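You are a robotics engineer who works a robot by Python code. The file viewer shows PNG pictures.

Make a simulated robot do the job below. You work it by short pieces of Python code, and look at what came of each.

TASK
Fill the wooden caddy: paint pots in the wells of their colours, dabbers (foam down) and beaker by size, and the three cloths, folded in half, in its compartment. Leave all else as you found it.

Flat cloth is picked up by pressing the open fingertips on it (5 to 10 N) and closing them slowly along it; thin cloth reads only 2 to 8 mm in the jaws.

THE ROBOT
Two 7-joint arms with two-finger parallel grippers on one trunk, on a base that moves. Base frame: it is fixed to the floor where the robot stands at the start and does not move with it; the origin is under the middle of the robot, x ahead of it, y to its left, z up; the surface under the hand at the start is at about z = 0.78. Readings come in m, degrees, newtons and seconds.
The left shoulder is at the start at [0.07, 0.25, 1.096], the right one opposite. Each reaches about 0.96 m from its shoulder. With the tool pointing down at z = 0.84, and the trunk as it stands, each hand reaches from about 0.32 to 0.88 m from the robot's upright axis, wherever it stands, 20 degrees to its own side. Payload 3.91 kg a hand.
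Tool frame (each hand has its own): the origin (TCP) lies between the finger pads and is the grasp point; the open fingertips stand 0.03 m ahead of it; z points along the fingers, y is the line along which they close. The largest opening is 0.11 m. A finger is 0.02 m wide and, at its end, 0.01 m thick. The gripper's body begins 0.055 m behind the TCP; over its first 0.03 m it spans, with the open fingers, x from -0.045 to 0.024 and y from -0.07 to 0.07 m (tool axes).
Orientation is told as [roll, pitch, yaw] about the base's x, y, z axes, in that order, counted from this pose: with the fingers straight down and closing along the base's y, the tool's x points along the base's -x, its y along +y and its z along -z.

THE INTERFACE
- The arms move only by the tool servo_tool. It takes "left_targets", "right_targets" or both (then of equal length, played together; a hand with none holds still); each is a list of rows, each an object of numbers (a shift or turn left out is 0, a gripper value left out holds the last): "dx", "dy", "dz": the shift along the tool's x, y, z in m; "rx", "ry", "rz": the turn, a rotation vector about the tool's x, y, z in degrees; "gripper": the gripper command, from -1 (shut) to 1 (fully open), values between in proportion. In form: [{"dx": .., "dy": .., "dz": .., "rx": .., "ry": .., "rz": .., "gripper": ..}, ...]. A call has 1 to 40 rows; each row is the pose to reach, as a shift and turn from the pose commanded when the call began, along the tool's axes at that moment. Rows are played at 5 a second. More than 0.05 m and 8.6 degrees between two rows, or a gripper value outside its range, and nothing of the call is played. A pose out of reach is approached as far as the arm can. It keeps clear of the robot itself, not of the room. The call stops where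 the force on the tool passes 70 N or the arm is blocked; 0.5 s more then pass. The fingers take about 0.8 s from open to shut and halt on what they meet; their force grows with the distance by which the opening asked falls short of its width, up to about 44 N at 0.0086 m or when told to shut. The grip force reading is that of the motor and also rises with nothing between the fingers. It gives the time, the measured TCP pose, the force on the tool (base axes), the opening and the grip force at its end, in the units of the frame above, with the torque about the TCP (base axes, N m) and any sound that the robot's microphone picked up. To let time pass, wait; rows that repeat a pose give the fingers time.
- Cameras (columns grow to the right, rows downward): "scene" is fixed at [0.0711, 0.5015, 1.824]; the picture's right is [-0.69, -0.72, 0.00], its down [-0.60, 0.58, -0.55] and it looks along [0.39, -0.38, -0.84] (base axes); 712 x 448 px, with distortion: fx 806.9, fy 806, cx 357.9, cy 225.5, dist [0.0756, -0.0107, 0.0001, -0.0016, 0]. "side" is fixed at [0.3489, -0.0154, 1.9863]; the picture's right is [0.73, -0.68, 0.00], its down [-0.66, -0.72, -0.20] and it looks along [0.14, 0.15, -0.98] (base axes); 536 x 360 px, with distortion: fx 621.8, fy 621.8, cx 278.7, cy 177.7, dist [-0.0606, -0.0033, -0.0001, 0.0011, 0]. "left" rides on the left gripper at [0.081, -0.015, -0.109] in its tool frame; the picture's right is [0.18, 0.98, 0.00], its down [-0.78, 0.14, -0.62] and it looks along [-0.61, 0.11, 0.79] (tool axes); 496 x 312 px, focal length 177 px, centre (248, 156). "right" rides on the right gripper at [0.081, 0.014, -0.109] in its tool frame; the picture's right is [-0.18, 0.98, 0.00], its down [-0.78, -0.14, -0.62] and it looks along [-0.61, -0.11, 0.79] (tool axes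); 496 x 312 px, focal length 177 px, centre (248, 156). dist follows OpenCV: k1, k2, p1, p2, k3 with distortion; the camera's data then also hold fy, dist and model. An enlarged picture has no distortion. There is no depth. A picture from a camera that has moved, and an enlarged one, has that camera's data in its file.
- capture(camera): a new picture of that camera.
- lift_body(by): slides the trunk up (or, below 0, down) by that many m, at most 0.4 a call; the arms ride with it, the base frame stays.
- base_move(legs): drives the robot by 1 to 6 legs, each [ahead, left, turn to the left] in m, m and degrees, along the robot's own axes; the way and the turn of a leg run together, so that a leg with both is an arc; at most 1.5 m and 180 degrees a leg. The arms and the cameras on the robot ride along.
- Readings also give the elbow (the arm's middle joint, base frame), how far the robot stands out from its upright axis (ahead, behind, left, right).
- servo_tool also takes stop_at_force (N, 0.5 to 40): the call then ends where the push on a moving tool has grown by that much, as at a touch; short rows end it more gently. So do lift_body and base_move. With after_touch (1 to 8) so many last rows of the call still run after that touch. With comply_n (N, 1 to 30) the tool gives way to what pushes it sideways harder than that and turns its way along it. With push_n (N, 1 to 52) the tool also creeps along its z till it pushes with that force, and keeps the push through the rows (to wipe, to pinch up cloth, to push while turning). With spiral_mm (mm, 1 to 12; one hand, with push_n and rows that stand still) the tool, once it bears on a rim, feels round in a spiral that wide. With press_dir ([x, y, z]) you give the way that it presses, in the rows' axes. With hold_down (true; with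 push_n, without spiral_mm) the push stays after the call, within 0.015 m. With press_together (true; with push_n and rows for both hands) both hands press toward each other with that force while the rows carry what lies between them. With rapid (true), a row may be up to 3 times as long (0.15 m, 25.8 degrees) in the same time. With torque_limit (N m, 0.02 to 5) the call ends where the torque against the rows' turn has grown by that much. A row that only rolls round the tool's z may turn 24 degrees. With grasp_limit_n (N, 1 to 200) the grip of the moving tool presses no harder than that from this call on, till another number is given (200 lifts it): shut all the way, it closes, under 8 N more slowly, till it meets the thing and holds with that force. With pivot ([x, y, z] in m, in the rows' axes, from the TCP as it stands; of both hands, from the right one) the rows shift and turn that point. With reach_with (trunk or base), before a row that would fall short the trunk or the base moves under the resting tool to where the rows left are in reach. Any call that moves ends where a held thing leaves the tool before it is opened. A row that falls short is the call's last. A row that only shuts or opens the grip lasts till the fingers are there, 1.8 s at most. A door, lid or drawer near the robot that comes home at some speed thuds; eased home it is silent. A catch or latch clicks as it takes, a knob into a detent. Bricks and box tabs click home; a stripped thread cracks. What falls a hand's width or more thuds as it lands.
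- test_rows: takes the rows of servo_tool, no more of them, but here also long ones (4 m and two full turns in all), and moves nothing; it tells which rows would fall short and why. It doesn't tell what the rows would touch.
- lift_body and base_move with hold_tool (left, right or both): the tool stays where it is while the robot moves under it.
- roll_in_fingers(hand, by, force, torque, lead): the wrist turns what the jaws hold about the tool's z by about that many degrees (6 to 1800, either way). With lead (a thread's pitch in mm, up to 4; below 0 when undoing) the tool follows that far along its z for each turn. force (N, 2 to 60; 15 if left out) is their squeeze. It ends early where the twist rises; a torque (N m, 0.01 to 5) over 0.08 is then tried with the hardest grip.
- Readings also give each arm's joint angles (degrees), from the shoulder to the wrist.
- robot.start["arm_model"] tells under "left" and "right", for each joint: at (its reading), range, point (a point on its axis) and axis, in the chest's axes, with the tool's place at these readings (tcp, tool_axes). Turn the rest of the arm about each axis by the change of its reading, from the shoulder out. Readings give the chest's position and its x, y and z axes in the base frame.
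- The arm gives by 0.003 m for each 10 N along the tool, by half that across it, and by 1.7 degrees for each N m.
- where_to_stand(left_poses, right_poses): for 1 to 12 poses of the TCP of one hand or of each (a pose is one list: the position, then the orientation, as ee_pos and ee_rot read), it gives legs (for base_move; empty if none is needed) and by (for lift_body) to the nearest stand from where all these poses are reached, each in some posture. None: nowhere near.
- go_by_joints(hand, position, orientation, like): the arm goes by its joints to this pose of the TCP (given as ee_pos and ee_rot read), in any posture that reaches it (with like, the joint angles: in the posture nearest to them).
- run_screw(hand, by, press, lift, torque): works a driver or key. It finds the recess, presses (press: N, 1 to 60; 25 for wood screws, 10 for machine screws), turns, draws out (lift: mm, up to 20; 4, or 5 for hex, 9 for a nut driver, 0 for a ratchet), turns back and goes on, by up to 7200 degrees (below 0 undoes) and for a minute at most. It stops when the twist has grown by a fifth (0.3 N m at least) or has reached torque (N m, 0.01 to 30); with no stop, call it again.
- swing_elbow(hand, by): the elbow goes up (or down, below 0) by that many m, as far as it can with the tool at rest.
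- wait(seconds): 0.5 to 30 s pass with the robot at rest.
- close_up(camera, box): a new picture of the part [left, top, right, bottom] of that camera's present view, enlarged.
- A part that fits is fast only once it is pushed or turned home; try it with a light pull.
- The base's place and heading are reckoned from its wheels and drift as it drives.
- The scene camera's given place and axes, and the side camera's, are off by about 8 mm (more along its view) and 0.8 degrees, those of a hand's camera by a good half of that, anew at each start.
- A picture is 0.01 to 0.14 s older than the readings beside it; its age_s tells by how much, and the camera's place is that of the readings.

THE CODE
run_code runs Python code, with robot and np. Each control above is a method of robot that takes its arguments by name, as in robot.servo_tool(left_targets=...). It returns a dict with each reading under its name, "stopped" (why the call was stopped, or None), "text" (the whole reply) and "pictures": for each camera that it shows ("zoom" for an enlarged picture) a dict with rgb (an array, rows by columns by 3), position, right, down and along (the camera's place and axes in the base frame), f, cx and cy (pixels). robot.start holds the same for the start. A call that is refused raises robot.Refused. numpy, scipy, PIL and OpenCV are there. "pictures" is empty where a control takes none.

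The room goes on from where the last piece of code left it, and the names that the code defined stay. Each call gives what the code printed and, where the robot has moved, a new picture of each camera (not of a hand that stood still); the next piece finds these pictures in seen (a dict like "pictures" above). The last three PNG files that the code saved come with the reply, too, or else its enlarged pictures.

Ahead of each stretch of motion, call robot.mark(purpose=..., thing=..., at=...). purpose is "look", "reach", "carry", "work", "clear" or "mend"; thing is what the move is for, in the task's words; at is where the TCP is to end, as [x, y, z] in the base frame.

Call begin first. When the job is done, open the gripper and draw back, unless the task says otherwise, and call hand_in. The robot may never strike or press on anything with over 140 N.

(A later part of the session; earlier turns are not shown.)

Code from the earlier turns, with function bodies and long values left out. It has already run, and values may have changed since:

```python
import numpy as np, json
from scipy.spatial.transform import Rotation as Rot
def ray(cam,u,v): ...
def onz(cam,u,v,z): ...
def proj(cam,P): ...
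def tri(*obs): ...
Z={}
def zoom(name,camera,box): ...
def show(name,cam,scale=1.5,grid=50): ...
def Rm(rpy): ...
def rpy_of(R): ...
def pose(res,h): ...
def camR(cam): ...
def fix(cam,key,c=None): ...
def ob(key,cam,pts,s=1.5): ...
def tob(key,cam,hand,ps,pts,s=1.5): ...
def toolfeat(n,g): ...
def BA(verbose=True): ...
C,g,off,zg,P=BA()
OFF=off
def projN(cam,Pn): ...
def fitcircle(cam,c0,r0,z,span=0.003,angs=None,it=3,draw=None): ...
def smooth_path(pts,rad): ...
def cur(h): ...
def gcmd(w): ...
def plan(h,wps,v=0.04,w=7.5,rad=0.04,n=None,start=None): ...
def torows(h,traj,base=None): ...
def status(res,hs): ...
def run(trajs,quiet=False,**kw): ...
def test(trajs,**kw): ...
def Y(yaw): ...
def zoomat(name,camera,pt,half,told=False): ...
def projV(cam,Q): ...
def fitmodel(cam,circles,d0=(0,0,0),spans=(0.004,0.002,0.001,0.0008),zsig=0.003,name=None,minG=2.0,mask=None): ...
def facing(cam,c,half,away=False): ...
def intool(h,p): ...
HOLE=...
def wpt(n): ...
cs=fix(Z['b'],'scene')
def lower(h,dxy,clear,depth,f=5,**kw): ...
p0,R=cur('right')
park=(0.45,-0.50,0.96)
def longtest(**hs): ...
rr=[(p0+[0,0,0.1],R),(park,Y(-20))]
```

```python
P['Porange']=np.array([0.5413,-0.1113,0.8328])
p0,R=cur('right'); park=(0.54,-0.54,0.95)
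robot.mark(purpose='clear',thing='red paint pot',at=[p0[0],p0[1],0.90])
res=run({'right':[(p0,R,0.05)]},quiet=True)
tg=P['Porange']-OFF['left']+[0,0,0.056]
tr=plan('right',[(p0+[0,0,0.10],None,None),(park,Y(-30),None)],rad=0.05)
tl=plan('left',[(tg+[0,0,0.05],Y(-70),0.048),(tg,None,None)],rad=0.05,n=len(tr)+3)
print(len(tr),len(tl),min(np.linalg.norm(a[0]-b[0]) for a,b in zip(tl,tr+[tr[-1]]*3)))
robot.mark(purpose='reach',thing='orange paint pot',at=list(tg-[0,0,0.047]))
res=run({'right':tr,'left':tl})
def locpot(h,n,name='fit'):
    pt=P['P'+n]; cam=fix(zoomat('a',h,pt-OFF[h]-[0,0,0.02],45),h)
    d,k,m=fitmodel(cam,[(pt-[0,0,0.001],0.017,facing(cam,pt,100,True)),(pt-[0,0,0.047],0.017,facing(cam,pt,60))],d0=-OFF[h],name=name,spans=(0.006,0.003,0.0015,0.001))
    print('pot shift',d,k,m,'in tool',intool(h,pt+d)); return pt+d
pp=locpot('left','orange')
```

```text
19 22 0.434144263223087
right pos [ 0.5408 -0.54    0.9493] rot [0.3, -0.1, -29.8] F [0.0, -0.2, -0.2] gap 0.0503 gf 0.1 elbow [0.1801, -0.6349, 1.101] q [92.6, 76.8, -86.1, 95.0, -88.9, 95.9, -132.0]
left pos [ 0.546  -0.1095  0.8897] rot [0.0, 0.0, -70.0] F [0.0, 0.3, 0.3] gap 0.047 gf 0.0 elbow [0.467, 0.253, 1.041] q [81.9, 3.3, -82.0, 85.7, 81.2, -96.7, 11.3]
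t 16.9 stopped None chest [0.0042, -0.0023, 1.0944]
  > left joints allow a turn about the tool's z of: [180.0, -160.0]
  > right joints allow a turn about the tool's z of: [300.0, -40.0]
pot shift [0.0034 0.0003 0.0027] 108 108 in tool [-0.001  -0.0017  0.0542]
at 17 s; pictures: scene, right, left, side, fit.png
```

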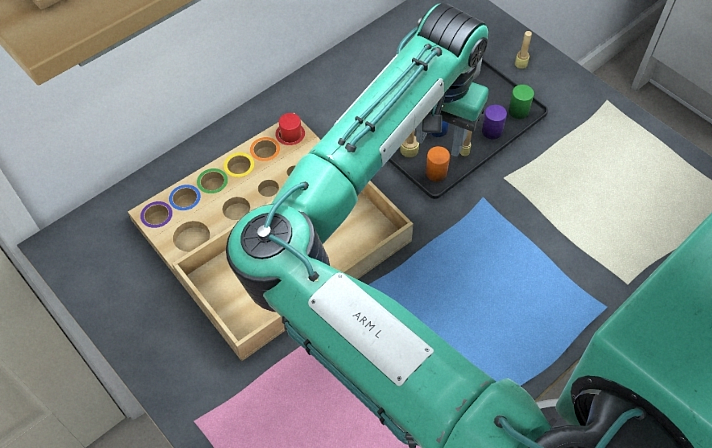

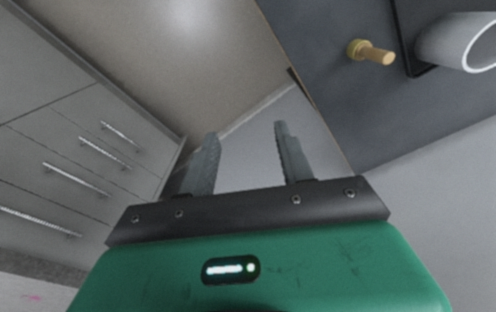

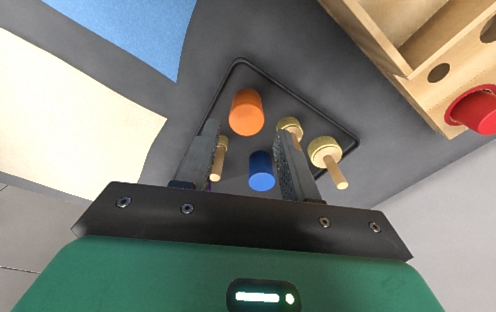

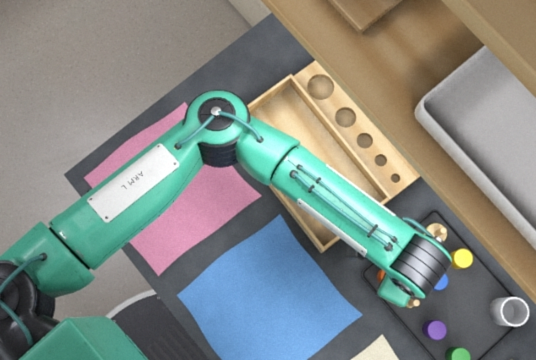

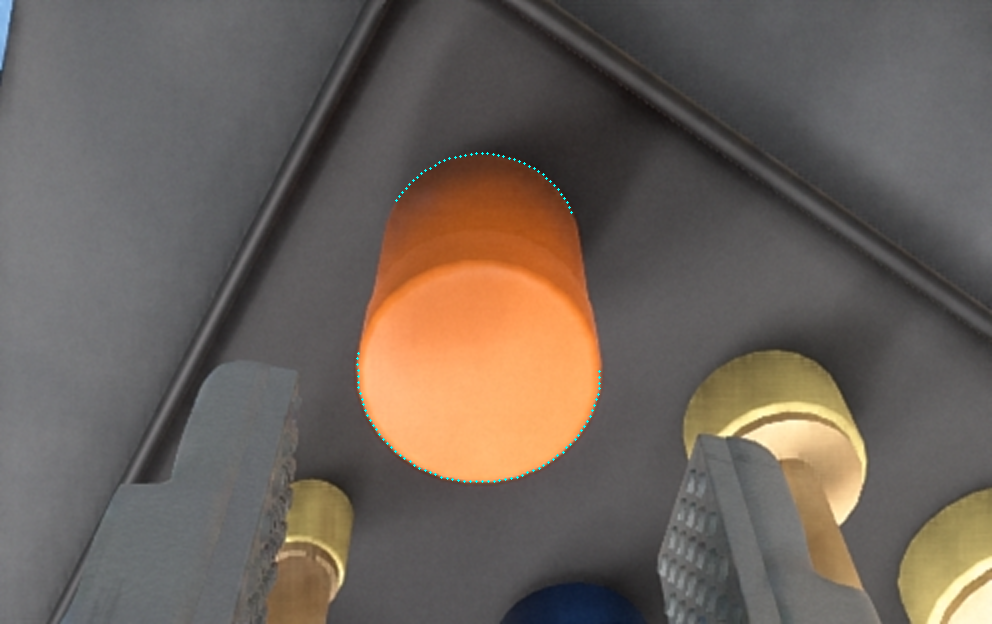

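```python
def grasp(h,tg,R,force=25,v=0.025):
    t=plan(h,[(tg,R,None)],v=v); t+=[(np.array(tg),R,0.0)]
    return run({h:t},grasp_limit_n=force)
def carry(h,tg,R,zc=0.94):
    p0,_=cur(h)
    return run({h:plan(h,[((p0[0],p0[1],zc+0.005),None,None),((tg[0],tg[1],zc-0.005),R,None),(tg,None,None)],rad=0.04)})
def measpot(h,n,others,hold=(0,0,-0.0055)):
    p0,R=cur(h); w=wpt(n)
    cam=fix(zoomat('a',h,w-OFF[h]+[0,0,0.02],55),h)
    dw,k,m=fitmodel(cam,[(w,0.024,facing(cam,w,110))]+[(wpt(o),0.024,None) for o in others],d0=DW[h],name='fit1',spans=(0.003,0.002,0.001,0.0008));print('well',dw,k,m)
    top=p0+hold-[0,0,0.001]; bot=top-[0,0,0.046]
    dp,k,m=fitmodel(cam,[(top,0.017,facing(cam,top,70,True)),(bot,0.017,facing(cam,top,70))],name='fit2');print('pot',dp,k,m)
    db,k,m=fitmodel(cam,[(bot,0.017,facing(cam,top,75))],d0=dp,zsig=0.0001);print('bot',db,k,m)
    mv=w+dw-(bot+db); print('move',mv); DW[h]=dw; return mv
DW={'left':np.array([0.004,0.001,0.001]),'right':np.array([-0.0005,-0.0022,-0.0006])}
res=grasp('left',pp+[0,0,0.0065],Y(-70))
assert 0.03<res['left_finger_gap']<0.036
w=wpt('orange')+DW['left']
robot.mark(purpose='carry',thing='orange paint pot',at=[w[0],w[1],0.845])
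res=carry('left',(w[0],w[1],0.88),Y(-80))
mv=measpot('left','orange',['yellow'])
```

```text
left pos [ 0.5454 -0.1111  0.8425] rot [-0.1, 0.1, -70.0] F [0.0, 0.3, 0.7] gap 0.0337 gf 21.8 elbow [0.463, 0.2531, 1.0199] q [78.8, 3.2, -85.2, 84.7, 78.4, -93.0, 10.7]
t 19.1 stopped None chest [0.0041, -0.0025, 1.0959]
  > left joints allow a turn about the tool's z of: [180.0, -170.0]
left pos [0.7599 0.0639 0.8799] rot [0.2, 0.2, -80.1] F [0.0, 0.2, 0.1] gap 0.0337 gf 21.3 elbow [0.4661, 0.2971, 1.059] q [84.4, 9.5, -81.4, 51.9, 80.6, -92.5, -38.3]
t 22.1 stopped None chest [0.0047, -0.0021, 1.0946]
  > left joints allow a turn about the tool's z of: [130.0, -210.0]
well [0.0027 0.0006 0.0006] 118 118
pot [-0.0005  0.0001 -0.0024] 94 94
bot [-0.0005  0.0001 -0.0024] 51 51
move [-0.0008 -0.0006 -0.0199]
at 22 s; pictures: scene, left, side, fit1.png, fit2.png
```

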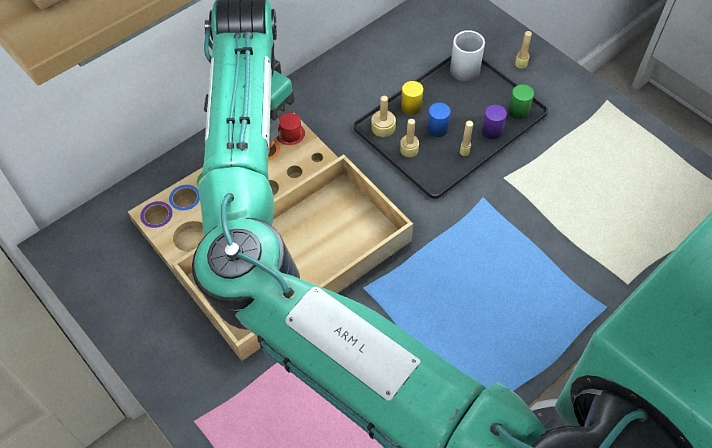

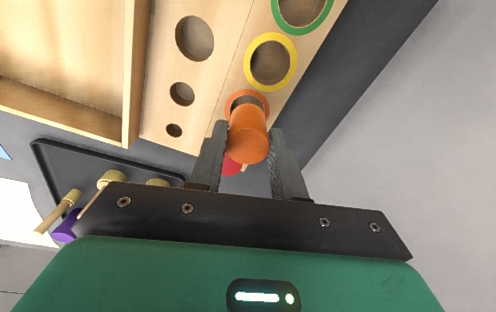

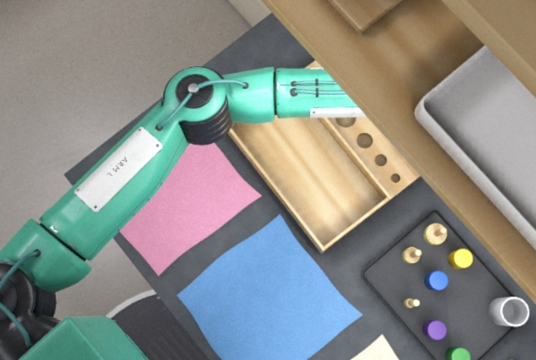

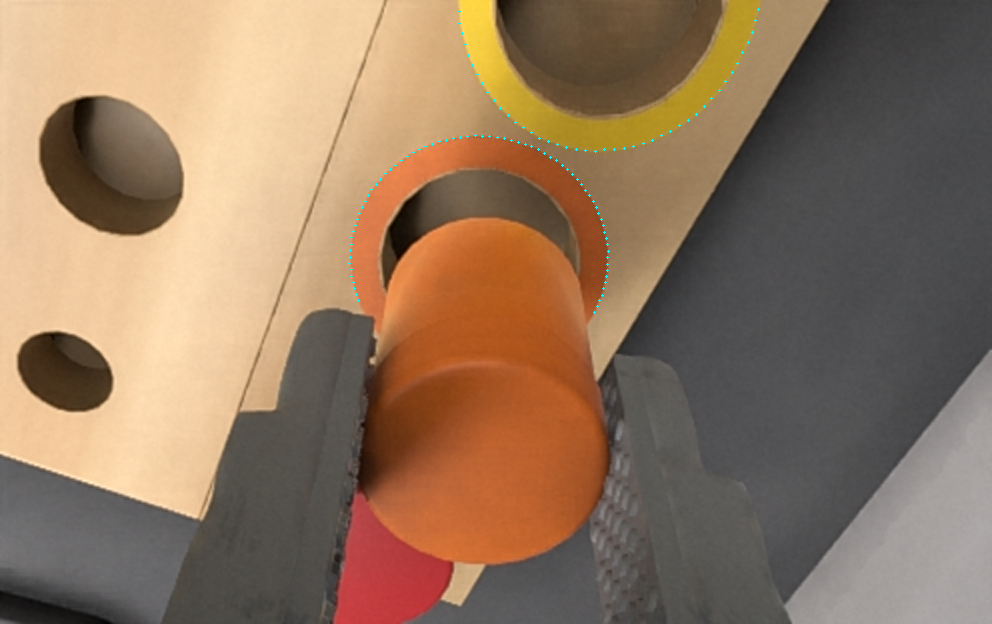

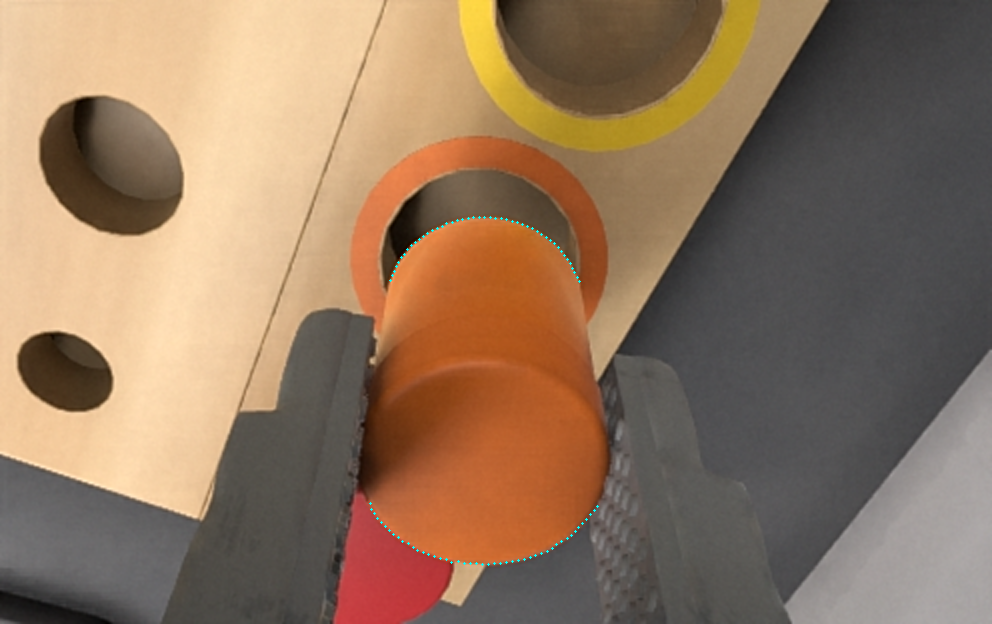

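```python
def seat(h,mv,thing,depth=0.021,need=0.013,f=5):
    z0=cur(h)[0][2]; r=lower(h,mv[:2],-mv[2],depth,f=f)
    went=z0+mv[2]-r[h+'_ee_pos'][2]
    assert went>need,'not seated'
    return r
def release_to(h,thing,nxt,tg,R,wopen=0.048,wnext=0.048,zc=0.935,dzg=0.047):
    p0,Rc=cur(h)
    robot.mark(purpose='clear',thing=thing,at=[p0[0],p0[1],0.90])
    run({h:[(p0,Rc,wopen)]},quiet=True)
    robot.mark(purpose='reach',thing=nxt,at=[tg[0],tg[1],tg[2]-dzg])
    return run({h:plan(h,[((p0[0],p0[1],zc),None,wopen),((tg[0],tg[1],zc-0.005),R,wnext),(tg,None,None)],rad=0.04)})
P['Pyellow']=np.array([0.6638,-0.1798,0.8328]);P['Pblue']=np.array([0.6014,-0.1772,0.8328]);P['Ppurple']=np.array([0.5358,-0.2389,0.8328]);P['Pgreen']=np.array([0.5333,-0.3027,0.8328])
OFF['left']=-np.array([0.0034,0.0003,0.002])
res=seat('left',mv,'orange paint pot')
res=release_to('left','orange paint pot','yellow paint pot',P['Pyellow']-OFF['left']+[0,0,0.054],Y(-70))
pp=locpot('left','yellow')
```

```text
left pos [0.7598 0.0628 0.8469] rot [0.2, 0.2, -80.0] F [0.3, 0.2, 0.5] gap 0.0337 gf 21.2 elbow [0.4641, 0.2939, 1.0412] q [81.8, 9.1, -81.6, 51.2, 78.9, -90.3, -38.6]
t 24.4 stopped stopped in row 8 (left hand): the force on the tool changed by as much as was asked; the commanded pose now lies on the row's line, as far along as the tool got chest [0.0046, -0.002, 1.0945]
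  > left joints allow a turn about the tool's z of: [130.0, -210.0]
  > stopped in row 8 (left hand): the force on the tool changed by as much as was asked; the commanded pose now lies on the row's line, as far along as the tool got
went in by 0.013149094931869332
left pos [ 0.6672 -0.1794  0.89  ] rot [-0.1, -0.2, -70.0] F [0.3, 0.2, 0.3] gap 0.0474 gf 0.2 elbow [0.45, 0.127, 1.0649] q [85.3, -15.1, -81.4, 43.5, 79.8, -93.0, -12.1]
t 27.8 stopped None chest [0.0043, -0.003, 1.0927]
  > left joints allow a turn about the tool's z of: [160.0, -180.0]
pot shift [0.0029 0.0005 0.0027] 108 108 in tool [ 0.0004 -0.0003  0.0545]
at 28 s; pictures: scene, left, side, fit.png
```

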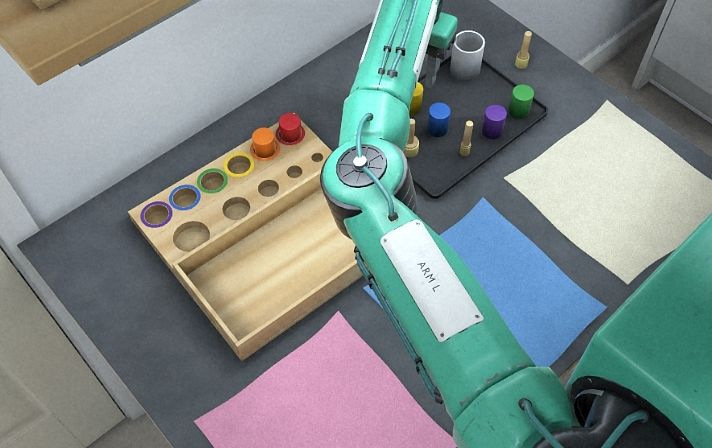

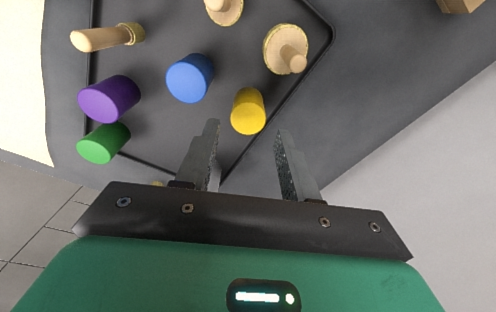

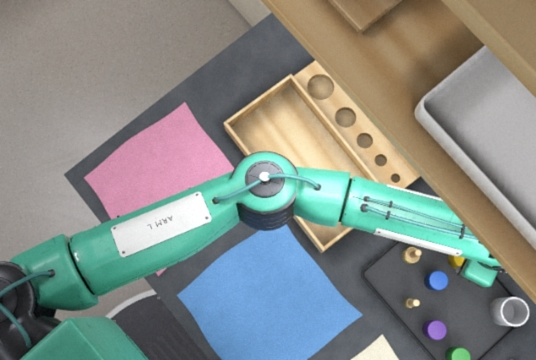

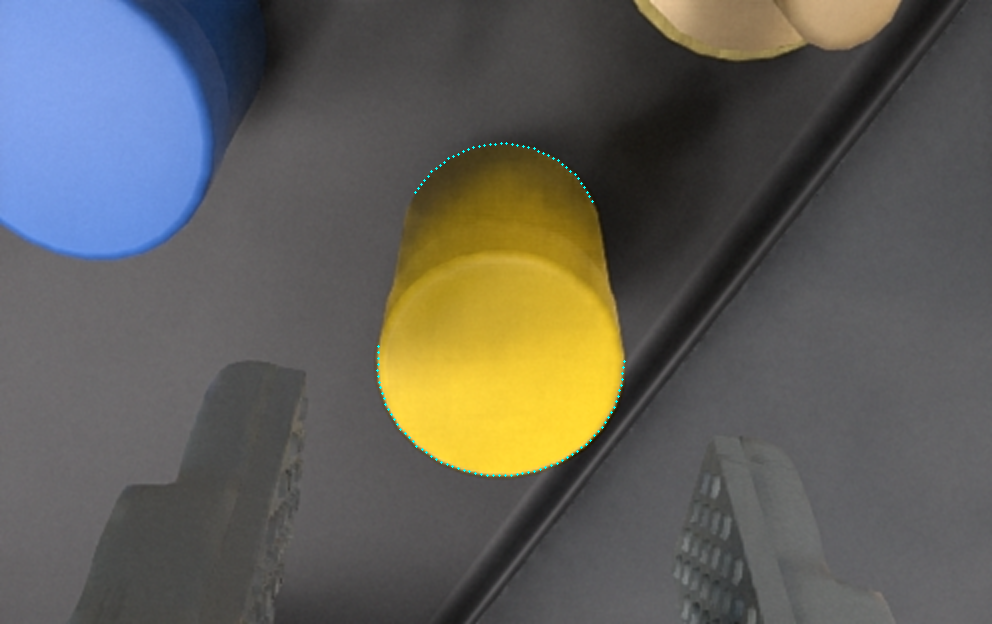

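```python
def potheights(names,box):
    cs=fix(zoom('b','scene',box),'scene')
    for n in names:
        best=[]
        top=wpt(n)+[0,0,0.030]
        d,k,m=fitmodel(cs,[(top,0.0172,facing(cs,top,85,True))],zsig=0.00001,spans=(0.005,0.003,0.001))
        o=cs['position']; X=top+d; dirh=(X-o)[:2]; s=((top-X)[:2]@dirh)/(dirh@dirh); X2=X+s*(X-o)
        print(n,'top rim z if on axis',round(X2[2],4),'lateral',(X2-top)[:2],k,m)
potheights(['red','orange'],[235,100,325,170])
```

```text
red top rim z if on axis 0.8353 lateral [-0.0009 -0.0012] 55 57
orange top rim z if on axis 0.8371 lateral [-0.0003 -0.0004] 57 57
at 28 s; pictures: 073_zoom.png
```

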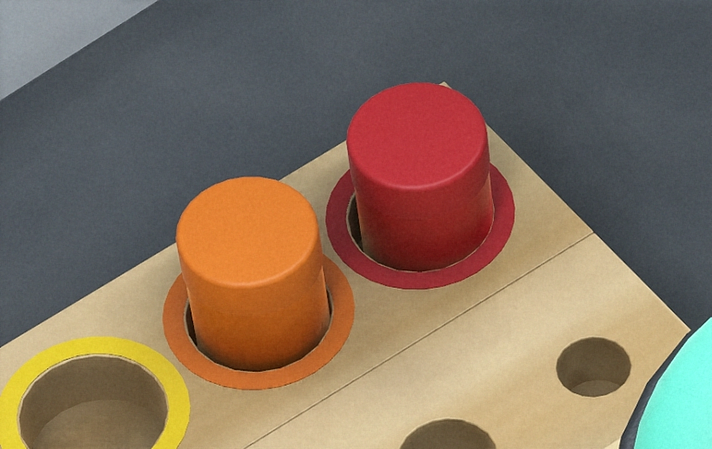

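```python
def measpot(h,n,others,hold=(0,0,-0.007),name=None):
    p0,R=cur(h); w=wpt(n)
    cam=fix(zoomat('a',h,w-OFF[h]+[0,0,0.02],55),h)
    dw,k,m=fitmodel(cam,[(w,0.024,facing(cam,w,110))]+[(wpt(o),0.024,None) for o in others],d0=DW[h],name=name,spans=(0.003,0.002,0.001,0.0008));print('well',dw,k,m)
    top=p0+hold-[0,0,0.001]; bot=top-[0,0,0.0485]
    dp,k,m=fitmodel(cam,[(top,0.017,facing(cam,top,70,True)),(bot,0.016,facing(cam,top,70))]);print('pot',dp,k,m)
    db,k,m=fitmodel(cam,[(bot,0.016,facing(cam,top,75))],d0=dp,zsig=0.0001);print('bot',db,k,m)
    mv=w+dw-(bot+db); print('move',mv); DW[h]=dw; return mv
def potcycle(n,others,pp,yawg=-70,yaww=-80):
    res=grasp('left',pp+[0,0,0.0065],Y(yawg))
    assert 0.03<res['left_finger_gap']<0.036
    w=wpt(n)+DW['left']
    robot.mark(purpose='carry',thing=n+' paint pot',at=[w[0],w[1],0.847])
    res=carry('left',(w[0]+0.0003,w[1],0.878),Y(yaww))
    return measpot('left',n,others)
mv=potcycle('yellow',['green'],pp)
```

```text
left pos [ 0.6668 -0.1787  0.8412] rot [-0.1, -0.2, -70.0] F [0.6, 0.3, 0.8] gap 0.0337 gf 21.3 elbow [0.4469, 0.1262, 1.038] q [81.2, -15.3, -82.7, 42.6, 77.2, -89.9, -12.7]
t 30.1 stopped None chest [0.0043, -0.0029, 1.0927]
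  > left joints allow a turn about the tool's z of: [150.0, -190.0]
left pos [0.7626 0.1141 0.8793] rot [0.1, 0.1, -79.8] F [0.2, 0.1, -0.2] gap 0.0333 gf 26.4 elbow [0.4599, 0.3337, 1.0551] q [83.6, 14.9, -80.0, 55.0, 79.9, -93.0, -40.6]
t 33.0 stopped None chest [0.0046, -0.0017, 1.0954]
  > left joints allow a turn about the tool's z of: [130.0, -210.0]
well [0.0026 0.0006 0.0004] 117 118
pot [-0.0007  0.0007  0.0009] 80 93
bot [-0.0008  0.0006  0.0009] 40 49
move [ 0.0013 -0.0016 -0.0187]
at 33 s; pictures: scene, left, side, 077_zoom.png
```

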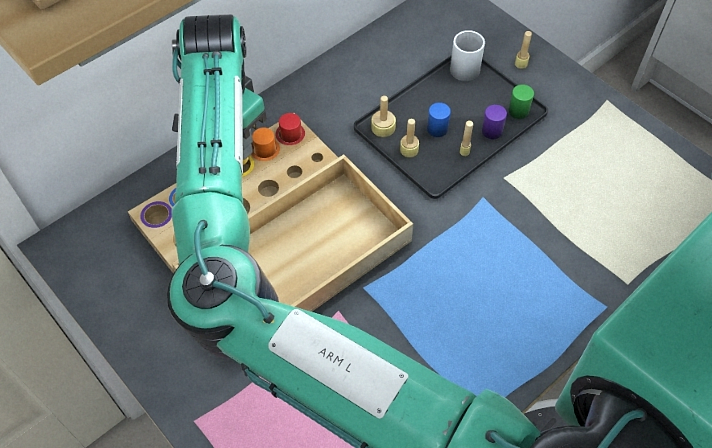

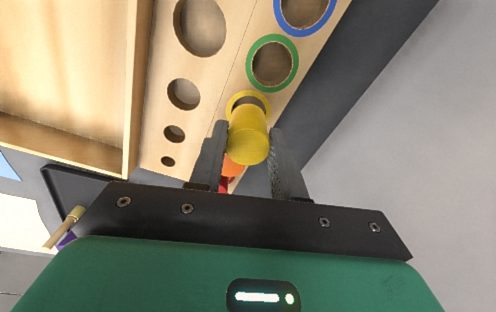

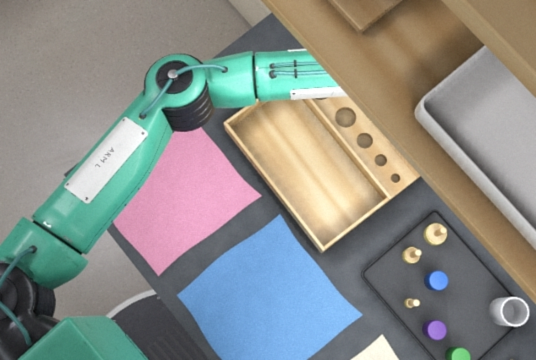

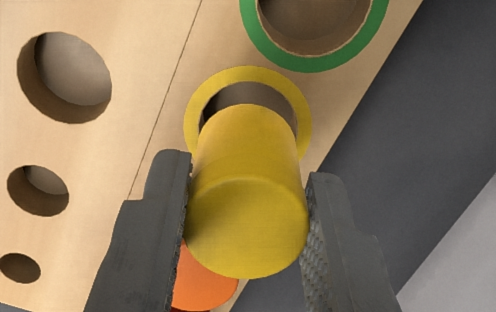

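```python
cam=fix(Z['a'],'left');p0,R=cur('left');w=wpt('yellow')
for rb,hh in [(0.016,0.0485),(0.0165,0.0485),(0.017,0.0485),(0.0165,0.047),(0.017,0.047),(0.017,0.046),(0.0165,0.05)]:
    top=p0-[0,0,0.008];bot=top-[0,0,hh]
    dp,k,m=fitmodel(cam,[(top,0.017,facing(cam,top,80,True)),(bot,rb,facing(cam,top,80))],zsig=0.01);print(rb,hh,dp,k,m,w+DW['left']-(bot+dp))
```

```text
0.016 0.0485 [-0.0008  0.0006  0.0007] 92 101 [ 0.0013 -0.0015 -0.0185]
0.0165 0.0485 [-0.0004 -0.0002 -0.0002] 98 106 [ 0.001  -0.0007 -0.0176]
0.017 0.0485 [-0.     -0.0011 -0.0013] 106 107 [ 0.0005  0.0002 -0.0165]
0.0165 0.047 [-0.0007  0.0007  0.0009] 104 107 [ 0.0012 -0.0017 -0.0202]
0.017 0.047 [-0.0003 -0.0002 -0.0002] 105 107 [ 0.0009 -0.0007 -0.0191]
0.017 0.046 [-0.0005  0.0004  0.0004] 105 107 [ 0.0011 -0.0013 -0.0207]
0.0165 0.05 [-0.0001 -0.0012 -0.0013] 92 103 [ 0.0006  0.0002 -0.015 ]
at 33 s; pictures: none, as the robot has not moved
```

```python
def measpot(h,n,others,hold=(0,0,-0.007),name=None):
    p0,R=cur(h); w=wpt(n)
    cam=fix(zoomat('a',h,w-OFF[h]+[0,0,0.02],55),h)
    dw,k,m=fitmodel(cam,[(w,0.024,facing(cam,w,110))]+[(wpt(o),0.024,None) for o in others],d0=DW[h],name=name,spans=(0.003,0.002,0.001,0.0008));print('well',dw,k,m)
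    top=p0+hold-[0,0,0.001]; bot=top-[0,0,0.048]
    dp,k,m=fitmodel(cam,[(top,0.017,facing(cam,top,75,True)),(bot,0.0169,facing(cam,top,75))]);print('pot',dp,k,m)
    mv=w+dw-(bot+dp); print('move',mv); DW[h]=dw; return mv
res=seat('left',np.array([0.0008,-0.0004,-0.0175]),'yellow paint pot',need=0.011)
def YT(yaw,tilt):  # lean about the closing axis; >0 moves the wrist toward the camera's side
    return Y(yaw)@Rot.from_euler('y',-tilt,degrees=True).as_matrix()
print(YT(-80,15)[:,2])
pg=P['Pgreen']-OFF['left'];w=wpt('green')+DW['left'];p0,R=cur('left')
for tl_ in (10,14,18):
    Rg=YT(-80,tl_)
    longtest(left=[(p0+[0,0,0.09],R),(pg+[0,0,0.1],Rg),(pg+[0,0,0.005],Rg),(pg+[0,0,0.11],Rg),(w+[0,0,0.13],Rg),(w+[0,0,0.035],Rg)])
```

```text
left pos [0.7642 0.1131 0.8455] rot [0.1, 0.1, -79.8] F [0.2, 0.1, 0.7] gap 0.0333 gf 26.0 elbow [0.4579, 0.3289, 1.038] q [81.0, 14.3, -80.3, 53.6, 78.3, -90.6, -41.3]
t 35.4 stopped stopped in row 8 (left hand): the force on the tool changed by as much as was asked; the commanded pose now lies on the row's line, as far along as the tool got chest [0.0045, -0.0018, 1.0953]
  > left joints allow a turn about the tool's z of: [130.0, -220.0]
  > stopped in row 8 (left hand): the force on the tool changed by as much as was asked; the commanded pose now lies on the row's line, as far along as the tool got
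went in by 0.01629999999999998
[ 0.0449 -0.2549 -0.9659]
every row is in reach
every row is in reach
every row is in reach
at 35 s; pictures: scene, left, side
```

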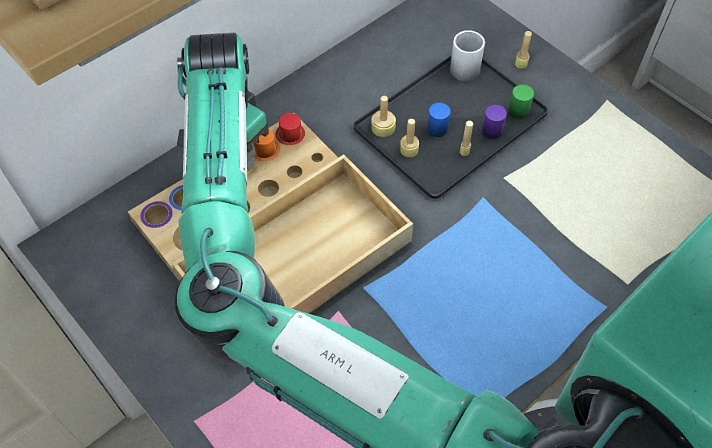

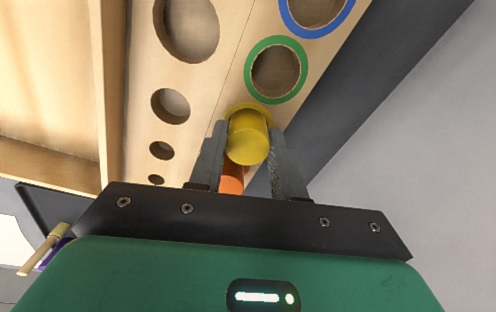

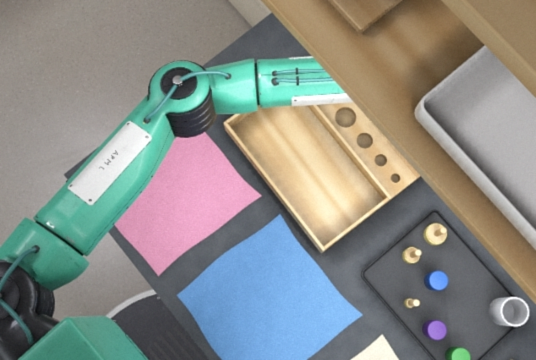

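```python
Rg=YT(-80,13); sh=-0.016*Rg[:,2]*[1,1,0]
res=release_to('left','yellow paint pot','green paint pot',pg+sh+[0,0,0.056],Rg)
pp=locpot('left','green')
```

```text
left pos [ 0.5347 -0.2983  0.8905] rot [0.1, -13.0, -80.2] F [0.2, 0.5, 0.3] gap 0.0485 gf 0.0 elbow [0.4379, 0.1041, 1.0329] q [79.8, -18.5, -79.3, 63.0, 74.8, -84.7, -0.7]
t 39.8 stopped None chest [0.0039, -0.0032, 1.0954]
  > left joints allow a turn about the tool's z of: [170.0, -170.0]
pot shift [0.0026 0.0006 0.0015] 100 104 in tool [0.0088 0.0004 0.0557]
at 40 s; pictures: scene, left, side, fit.png
```

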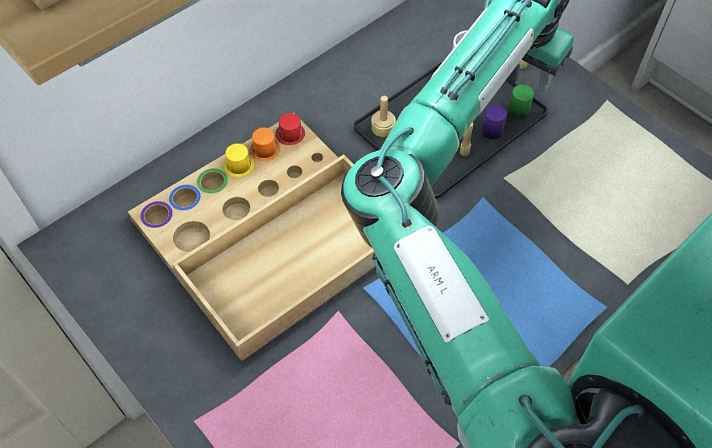

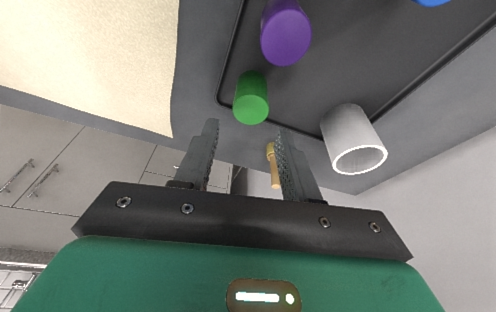

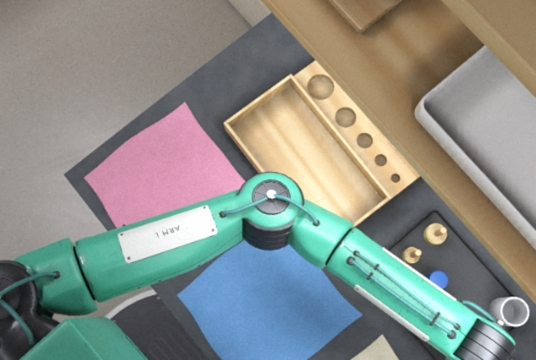

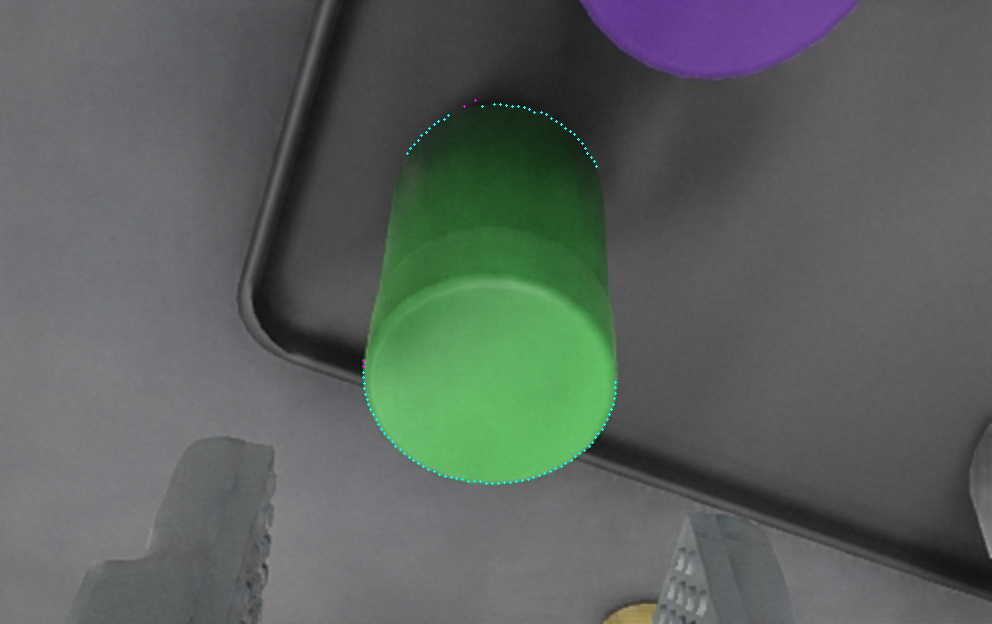

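```python
res=grasp('left',pp+sh+[0,0,0.007],Rg)
assert 0.03<res['left_finger_gap']<0.036
hold=pp-cur('left')[0]; print(hold)
w=wpt('green')+DW['left']-hold*[1,1,0]
robot.mark(purpose='carry',thing='green paint pot',at=[w[0],w[1],0.846])
res=carry('left',(w[0]+0.0003,w[1],0.878),Rg)
mv=measpot('left','green',['blue'],hold=hold)
```

```text
left pos [ 0.5354 -0.2987  0.8414] rot [0.0, -13.0, -79.7] F [0.5, 0.4, 0.6] gap 0.0333 gf 25.6 elbow [0.4339, 0.105, 1.01] q [76.5, -18.4, -82.8, 61.9, 73.3, -80.6, -0.9]
t 42.4 stopped None chest [0.0041, -0.0031, 1.0947]
  > left joints allow a turn about the tool's z of: [170.0, -170.0]
[ 0.0005 -0.0034 -0.0071]
left pos [0.7696 0.1656 0.8775] rot [-0.1, -12.9, -80.1] F [0.5, 0.5, -0.2] gap 0.0333 gf 26.2 elbow [0.4391, 0.393, 1.031] q [79.1, 23.6, -71.9, 58.9, 83.7, -87.3, -47.0]
t 46.5 stopped None chest [0.0045, -0.0016, 1.0952]
  > left joints allow a turn about the tool's z of: [120.0, -220.0]
well [0.0028 0.0008 0.0001] 111 111
pot [ 0.0001 -0.002  -0.0017] 100 102
move [-0.0025  0.003  -0.0149]
at 47 s; pictures: scene, left, side, 092_zoom.png
```

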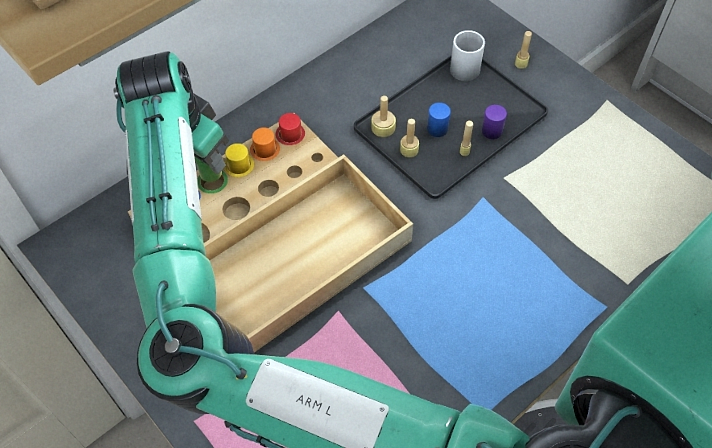

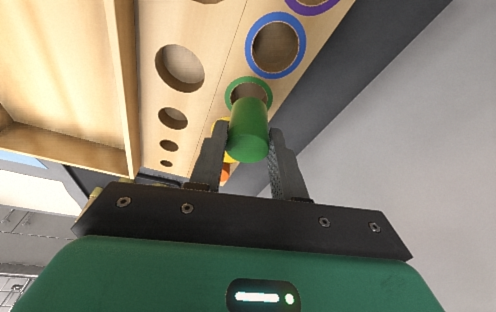

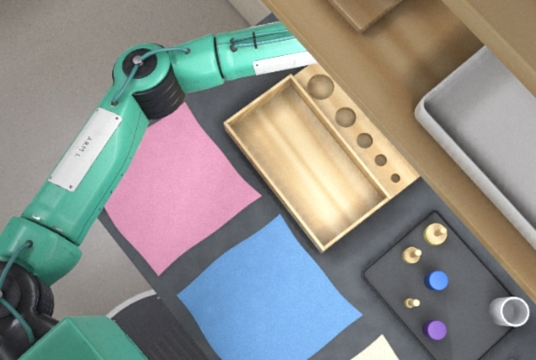

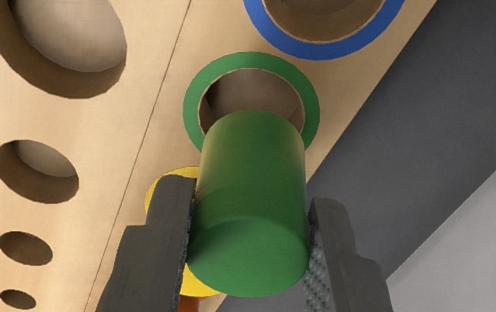

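```python
res=seat('left',mv+[0.0002,-0.0004,0],'green paint pot',need=0.012)
res=release_to('left','green paint pot','blue paint pot',P['Pblue']-OFF['left']+[0,0,0.054],Y(-65))
pp=locpot('left','blue',name=None)
```

```text
left pos [0.7678 0.1679 0.8456] rot [-0.1, -12.9, -80.1] F [0.2, 0.4, 0.5] gap 0.0333 gf 26.1 elbow [0.435, 0.394, 1.0139] q [76.5, 23.7, -72.0, 58.8, 82.4, -85.2, -47.7]
t 48.9 stopped stopped in row 8 (left hand): the force on the tool changed by as much as was asked; the commanded pose now lies on the row's line, as far along as the tool got chest [0.0045, -0.0016, 1.0951]
  > left joints allow a turn about the tool's z of: [120.0, -220.0]
  > stopped in row 8 (left hand): the force on the tool changed by as much as was asked; the commanded pose now lies on the row's line, as far along as the tool got
went in by 0.016972911560850568
left pos [ 0.6041 -0.1764  0.8888] rot [0.1, 0.3, -64.8] F [0.0, 0.6, 0.1] gap 0.0485 gf 0.0 elbow [0.4581, 0.166, 1.0461] q [82.2, -9.3, -80.1, 62.5, 77.8, -96.3, 5.6]
t 53.0 stopped None chest [0.0043, -0.0027, 1.0953]
  > left joints allow a turn about the tool's z of: [170.0, -170.0]
pot shift [ 0.0029 -0.0002  0.0021] 108 108 in tool [-0.0013 -0.0004  0.0539]
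at 53 s; pictures: scene, left, side, 098_zoom.png
```

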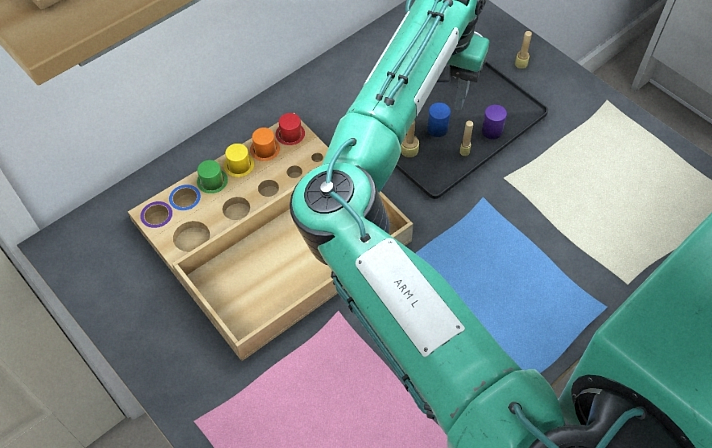

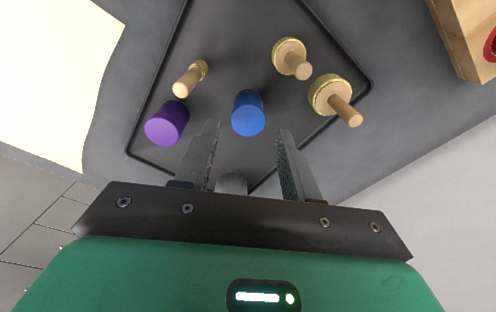

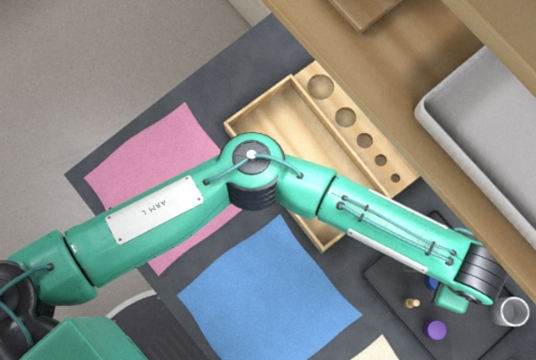

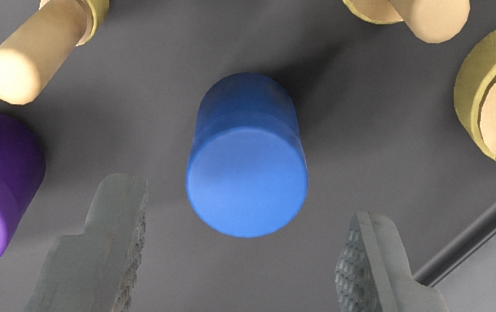

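```python
mv=potcycle('blue',['purple'],pp,yawg=-65)
```

```text
left pos [ 0.6045 -0.1776  0.8409] rot [-0.3, -0.3, -65.3] F [0.2, 0.2, 0.6] gap 0.0333 gf 26.3 elbow [0.4538, 0.166, 1.019] q [78.2, -9.3, -81.8, 61.6, 75.1, -92.7, 4.3]
t 55.4 stopped None chest [0.0043, -0.0027, 1.0953]
  > left joints allow a turn about the tool's z of: [170.0, -170.0]
left pos [0.7718 0.2131 0.8789] rot [0.3, 0.1, -79.8] F [0.1, 0.1, 0.1] gap 0.0333 gf 25.9 elbow [0.4421, 0.391, 1.048] q [82.4, 23.5, -76.9, 56.4, 78.3, -94.1, -48.1]
t 58.8 stopped None chest [0.0047, -0.0016, 1.0925]
  > left joints allow a turn about the tool's z of: [120.0, -220.0]
well [0.0025 0.0006 0.0004] 116 116
pot [-0.0005  0.0006 -0.0002] 92 102
move [ 0.0006 -0.0009 -0.0178]
at 59 s; pictures: scene, left, side, 103_zoom.png
```

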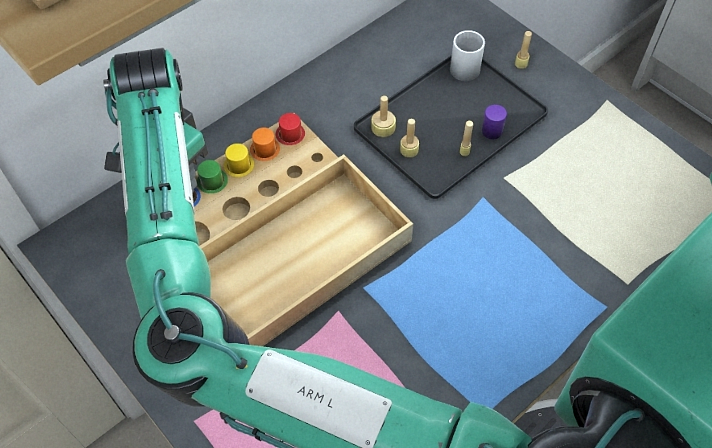

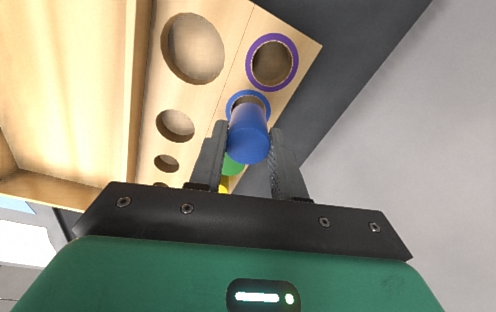

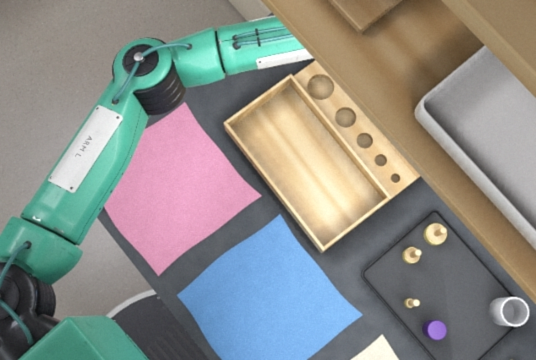

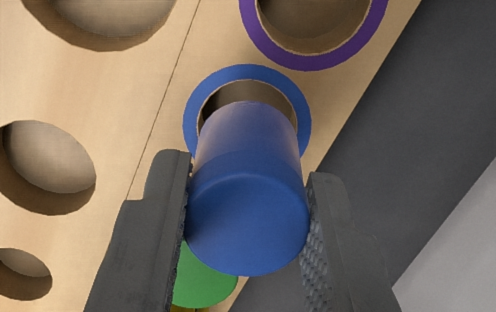

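```python
res=seat('left',mv+[0,0.0003,0],'blue paint pot',need=0.012)
res=release_to('left','blue paint pot','purple paint pot',P['Ppurple']-OFF['left']+[0,0,0.054],Y(-80))
pp=locpot('left','purple',name=None)
```

```text
left pos [0.7726 0.2125 0.8456] rot [0.4, 0.1, -79.7] F [-0.1, 0.6, 0.2] gap 0.0333 gf 26.2 elbow [0.441, 0.3881, 1.0339] q [79.9, 23.0, -77.9, 55.4, 77.3, -90.9, -48.5]
t 61.2 stopped stopped in row 8 (left hand): the force on the tool changed by as much as was asked; the commanded pose now lies on the row's line, as far along as the tool got chest [0.0043, -0.0012, 1.0959]
  > left joints allow a turn about the tool's z of: [120.0, -220.0]
  > stopped in row 8 (left hand): the force on the tool changed by as much as was asked; the commanded pose now lies on the row's line, as far along as the tool got
went in by 0.01554499223393535
left pos [ 0.5371 -0.2379  0.8901] rot [0.0, -0.1, -80.1] F [0.4, 0.2, 0.1] gap 0.0485 gf 0.1 elbow [0.4459, 0.123, 1.0401] q [81.0, -15.7, -80.1, 65.2, 76.7, -97.0, -0.9]
t 65.8 stopped None chest [0.0039, -0.003, 1.0961]
  > left joints allow a turn about the tool's z of: [170.0, -180.0]
pot shift [0.0028 0.0003 0.0017] 106 108 in tool [-0.0009  0.0014  0.0556]
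at 66 s; pictures: scene, left, side, 109_zoom.png
```

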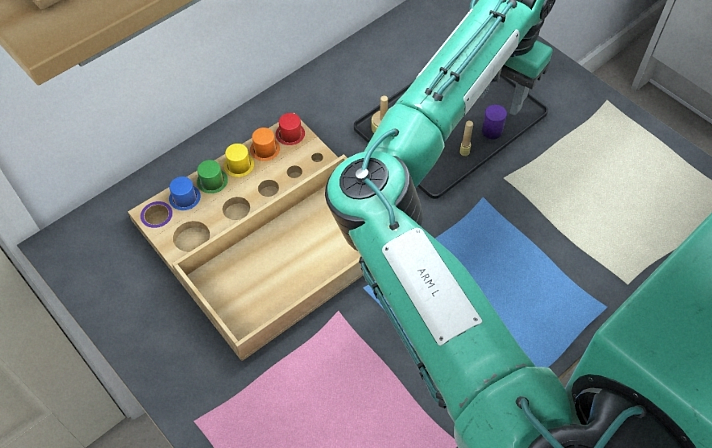

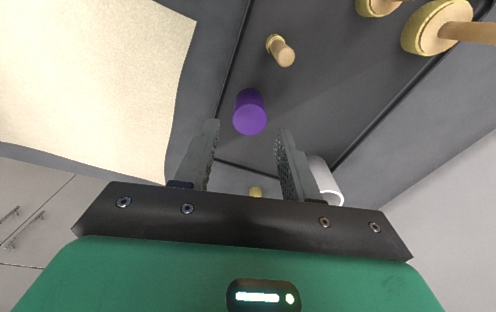

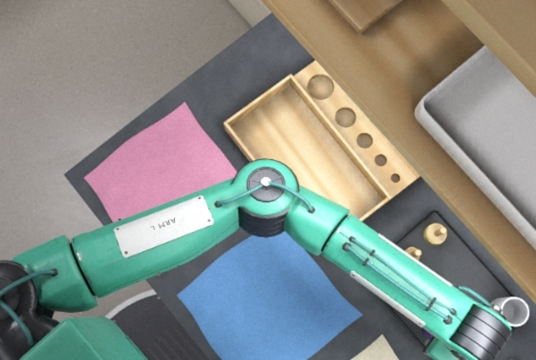

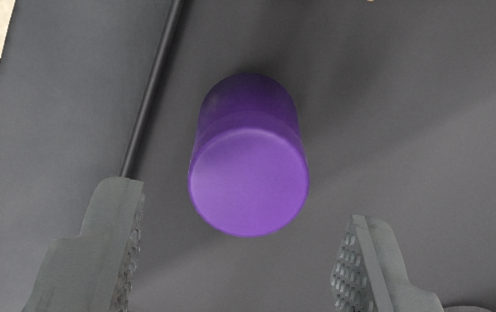

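```python
mv=potcycle('purple',[],pp,yawg=-80)
```

```text
left pos [ 0.5383 -0.2377  0.8404] rot [0.0, -0.1, -80.2] F [0.4, 0.3, 0.6] gap 0.0333 gf 26.3 elbow [0.4421, 0.1239, 1.0169] q [77.6, -15.5, -83.6, 64.0, 74.8, -93.0, -1.8]
t 68.3 stopped None chest [0.004, -0.0029, 1.096]
  > left joints allow a turn about the tool's z of: [170.0, -180.0]
left pos [0.7762 0.2627 0.8779] rot [0.0, 0.2, -80.2] F [0.0, 0.4, -0.4] gap 0.0333 gf 26.1 elbow [0.433, 0.412, 1.0468] q [81.6, 26.6, -75.4, 54.7, 77.4, -94.3, -53.5]
t 72.8 stopped None chest [0.0045, -0.0012, 1.0952]
  > left joints allow a turn about the tool's z of: [110.0, -230.0]
well [0.0025 0.0008 0.0002] 74 74
pot [-0.0003 -0.0012  0.0001] 97 101
move [ 0.0005  0.0014 -0.0172]
at 73 s; pictures: scene, left, side, 114_zoom.png
```

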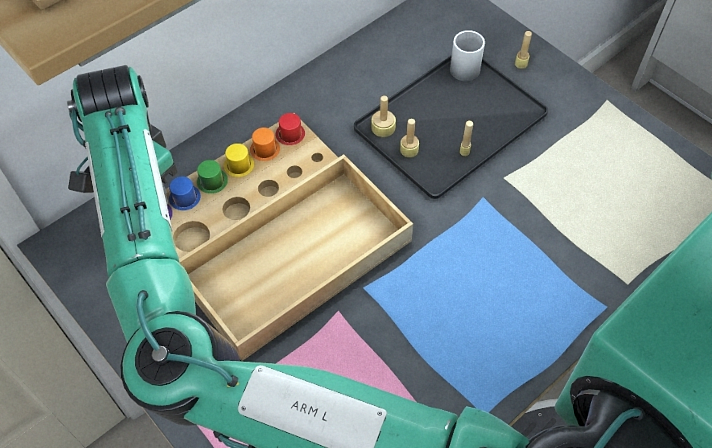

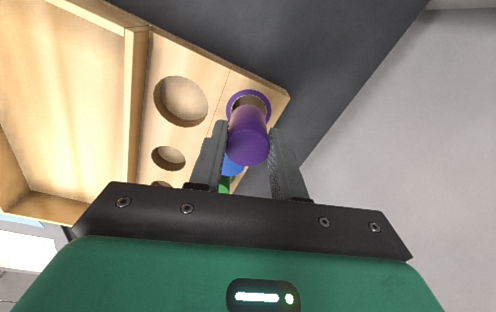

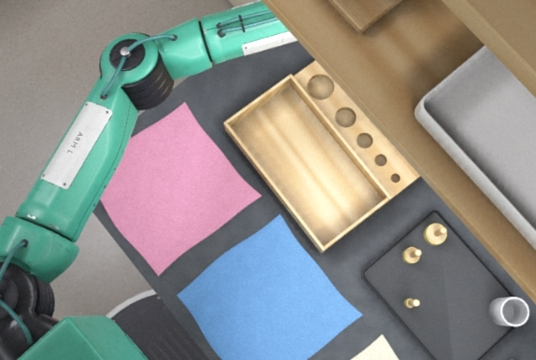

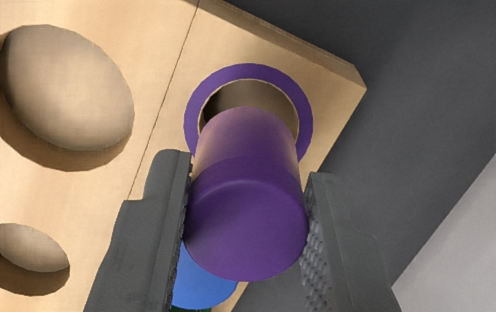

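```python
res=seat('left',mv+[0,-0.0002,0],'purple paint pot',need=0.012)
zoom('dA','scene',[360,85,490,170]);zoom('dB','scene',[440,15,555,88]);zoom('dS','side',[390,215,470,320])
pb=P['B']; h1=np.array([*HOLE['H1'][0],0.856])
for yaw,tl_ in [(30,25),(35,28),(40,25),(25,30),(35,32)]:
    Rb=YT(yaw,tl_); print(yaw,tl_)
    longtest(left=[((0.77,0.26,0.95),Y(-80)),((0.5,0.5,0.95),Y(-80))],right=[((0.6,-0.39,0.95),Y(0)),(pb+[0,0,0.09],YT(0,tl_)),(pb+[0,0,0.0],YT(0,tl_)),(pb+[0,0,0.1],YT(0,tl_)),(h1+[0,0,0.09],Rb),(h1,Rb)])
```

```text
left pos [0.7776 0.2631 0.8447] rot [0.0, 0.2, -80.2] F [0.4, 0.4, -0.3] gap 0.0333 gf 25.9 elbow [0.4331, 0.409, 1.035] q [79.7, 26.1, -77.0, 53.4, 77.4, -91.0, -54.2]
t 75.2 stopped stopped in row 8 (left hand): the force on the tool changed by as much as was asked; the commanded pose now lies on the row's line, as far along as the tool got chest [0.0045, -0.0013, 1.096]
  > left joints allow a turn about the tool's z of: [110.0, -230.0]
  > stopped in row 8 (left hand): the force on the tool changed by as much as was asked; the commanded pose now lies on the row's line, as far along as the tool got
went in by 0.01603713191739775
30 25
every row is in reach
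35 28
every row is in reach
40 25
every row is in reach
25 30
every row is in reach
35 32
every row is in reach
at 75 s; pictures: scene, left, side, 117_zoom.png, 118_zoom.png, 119_zoom.png
```

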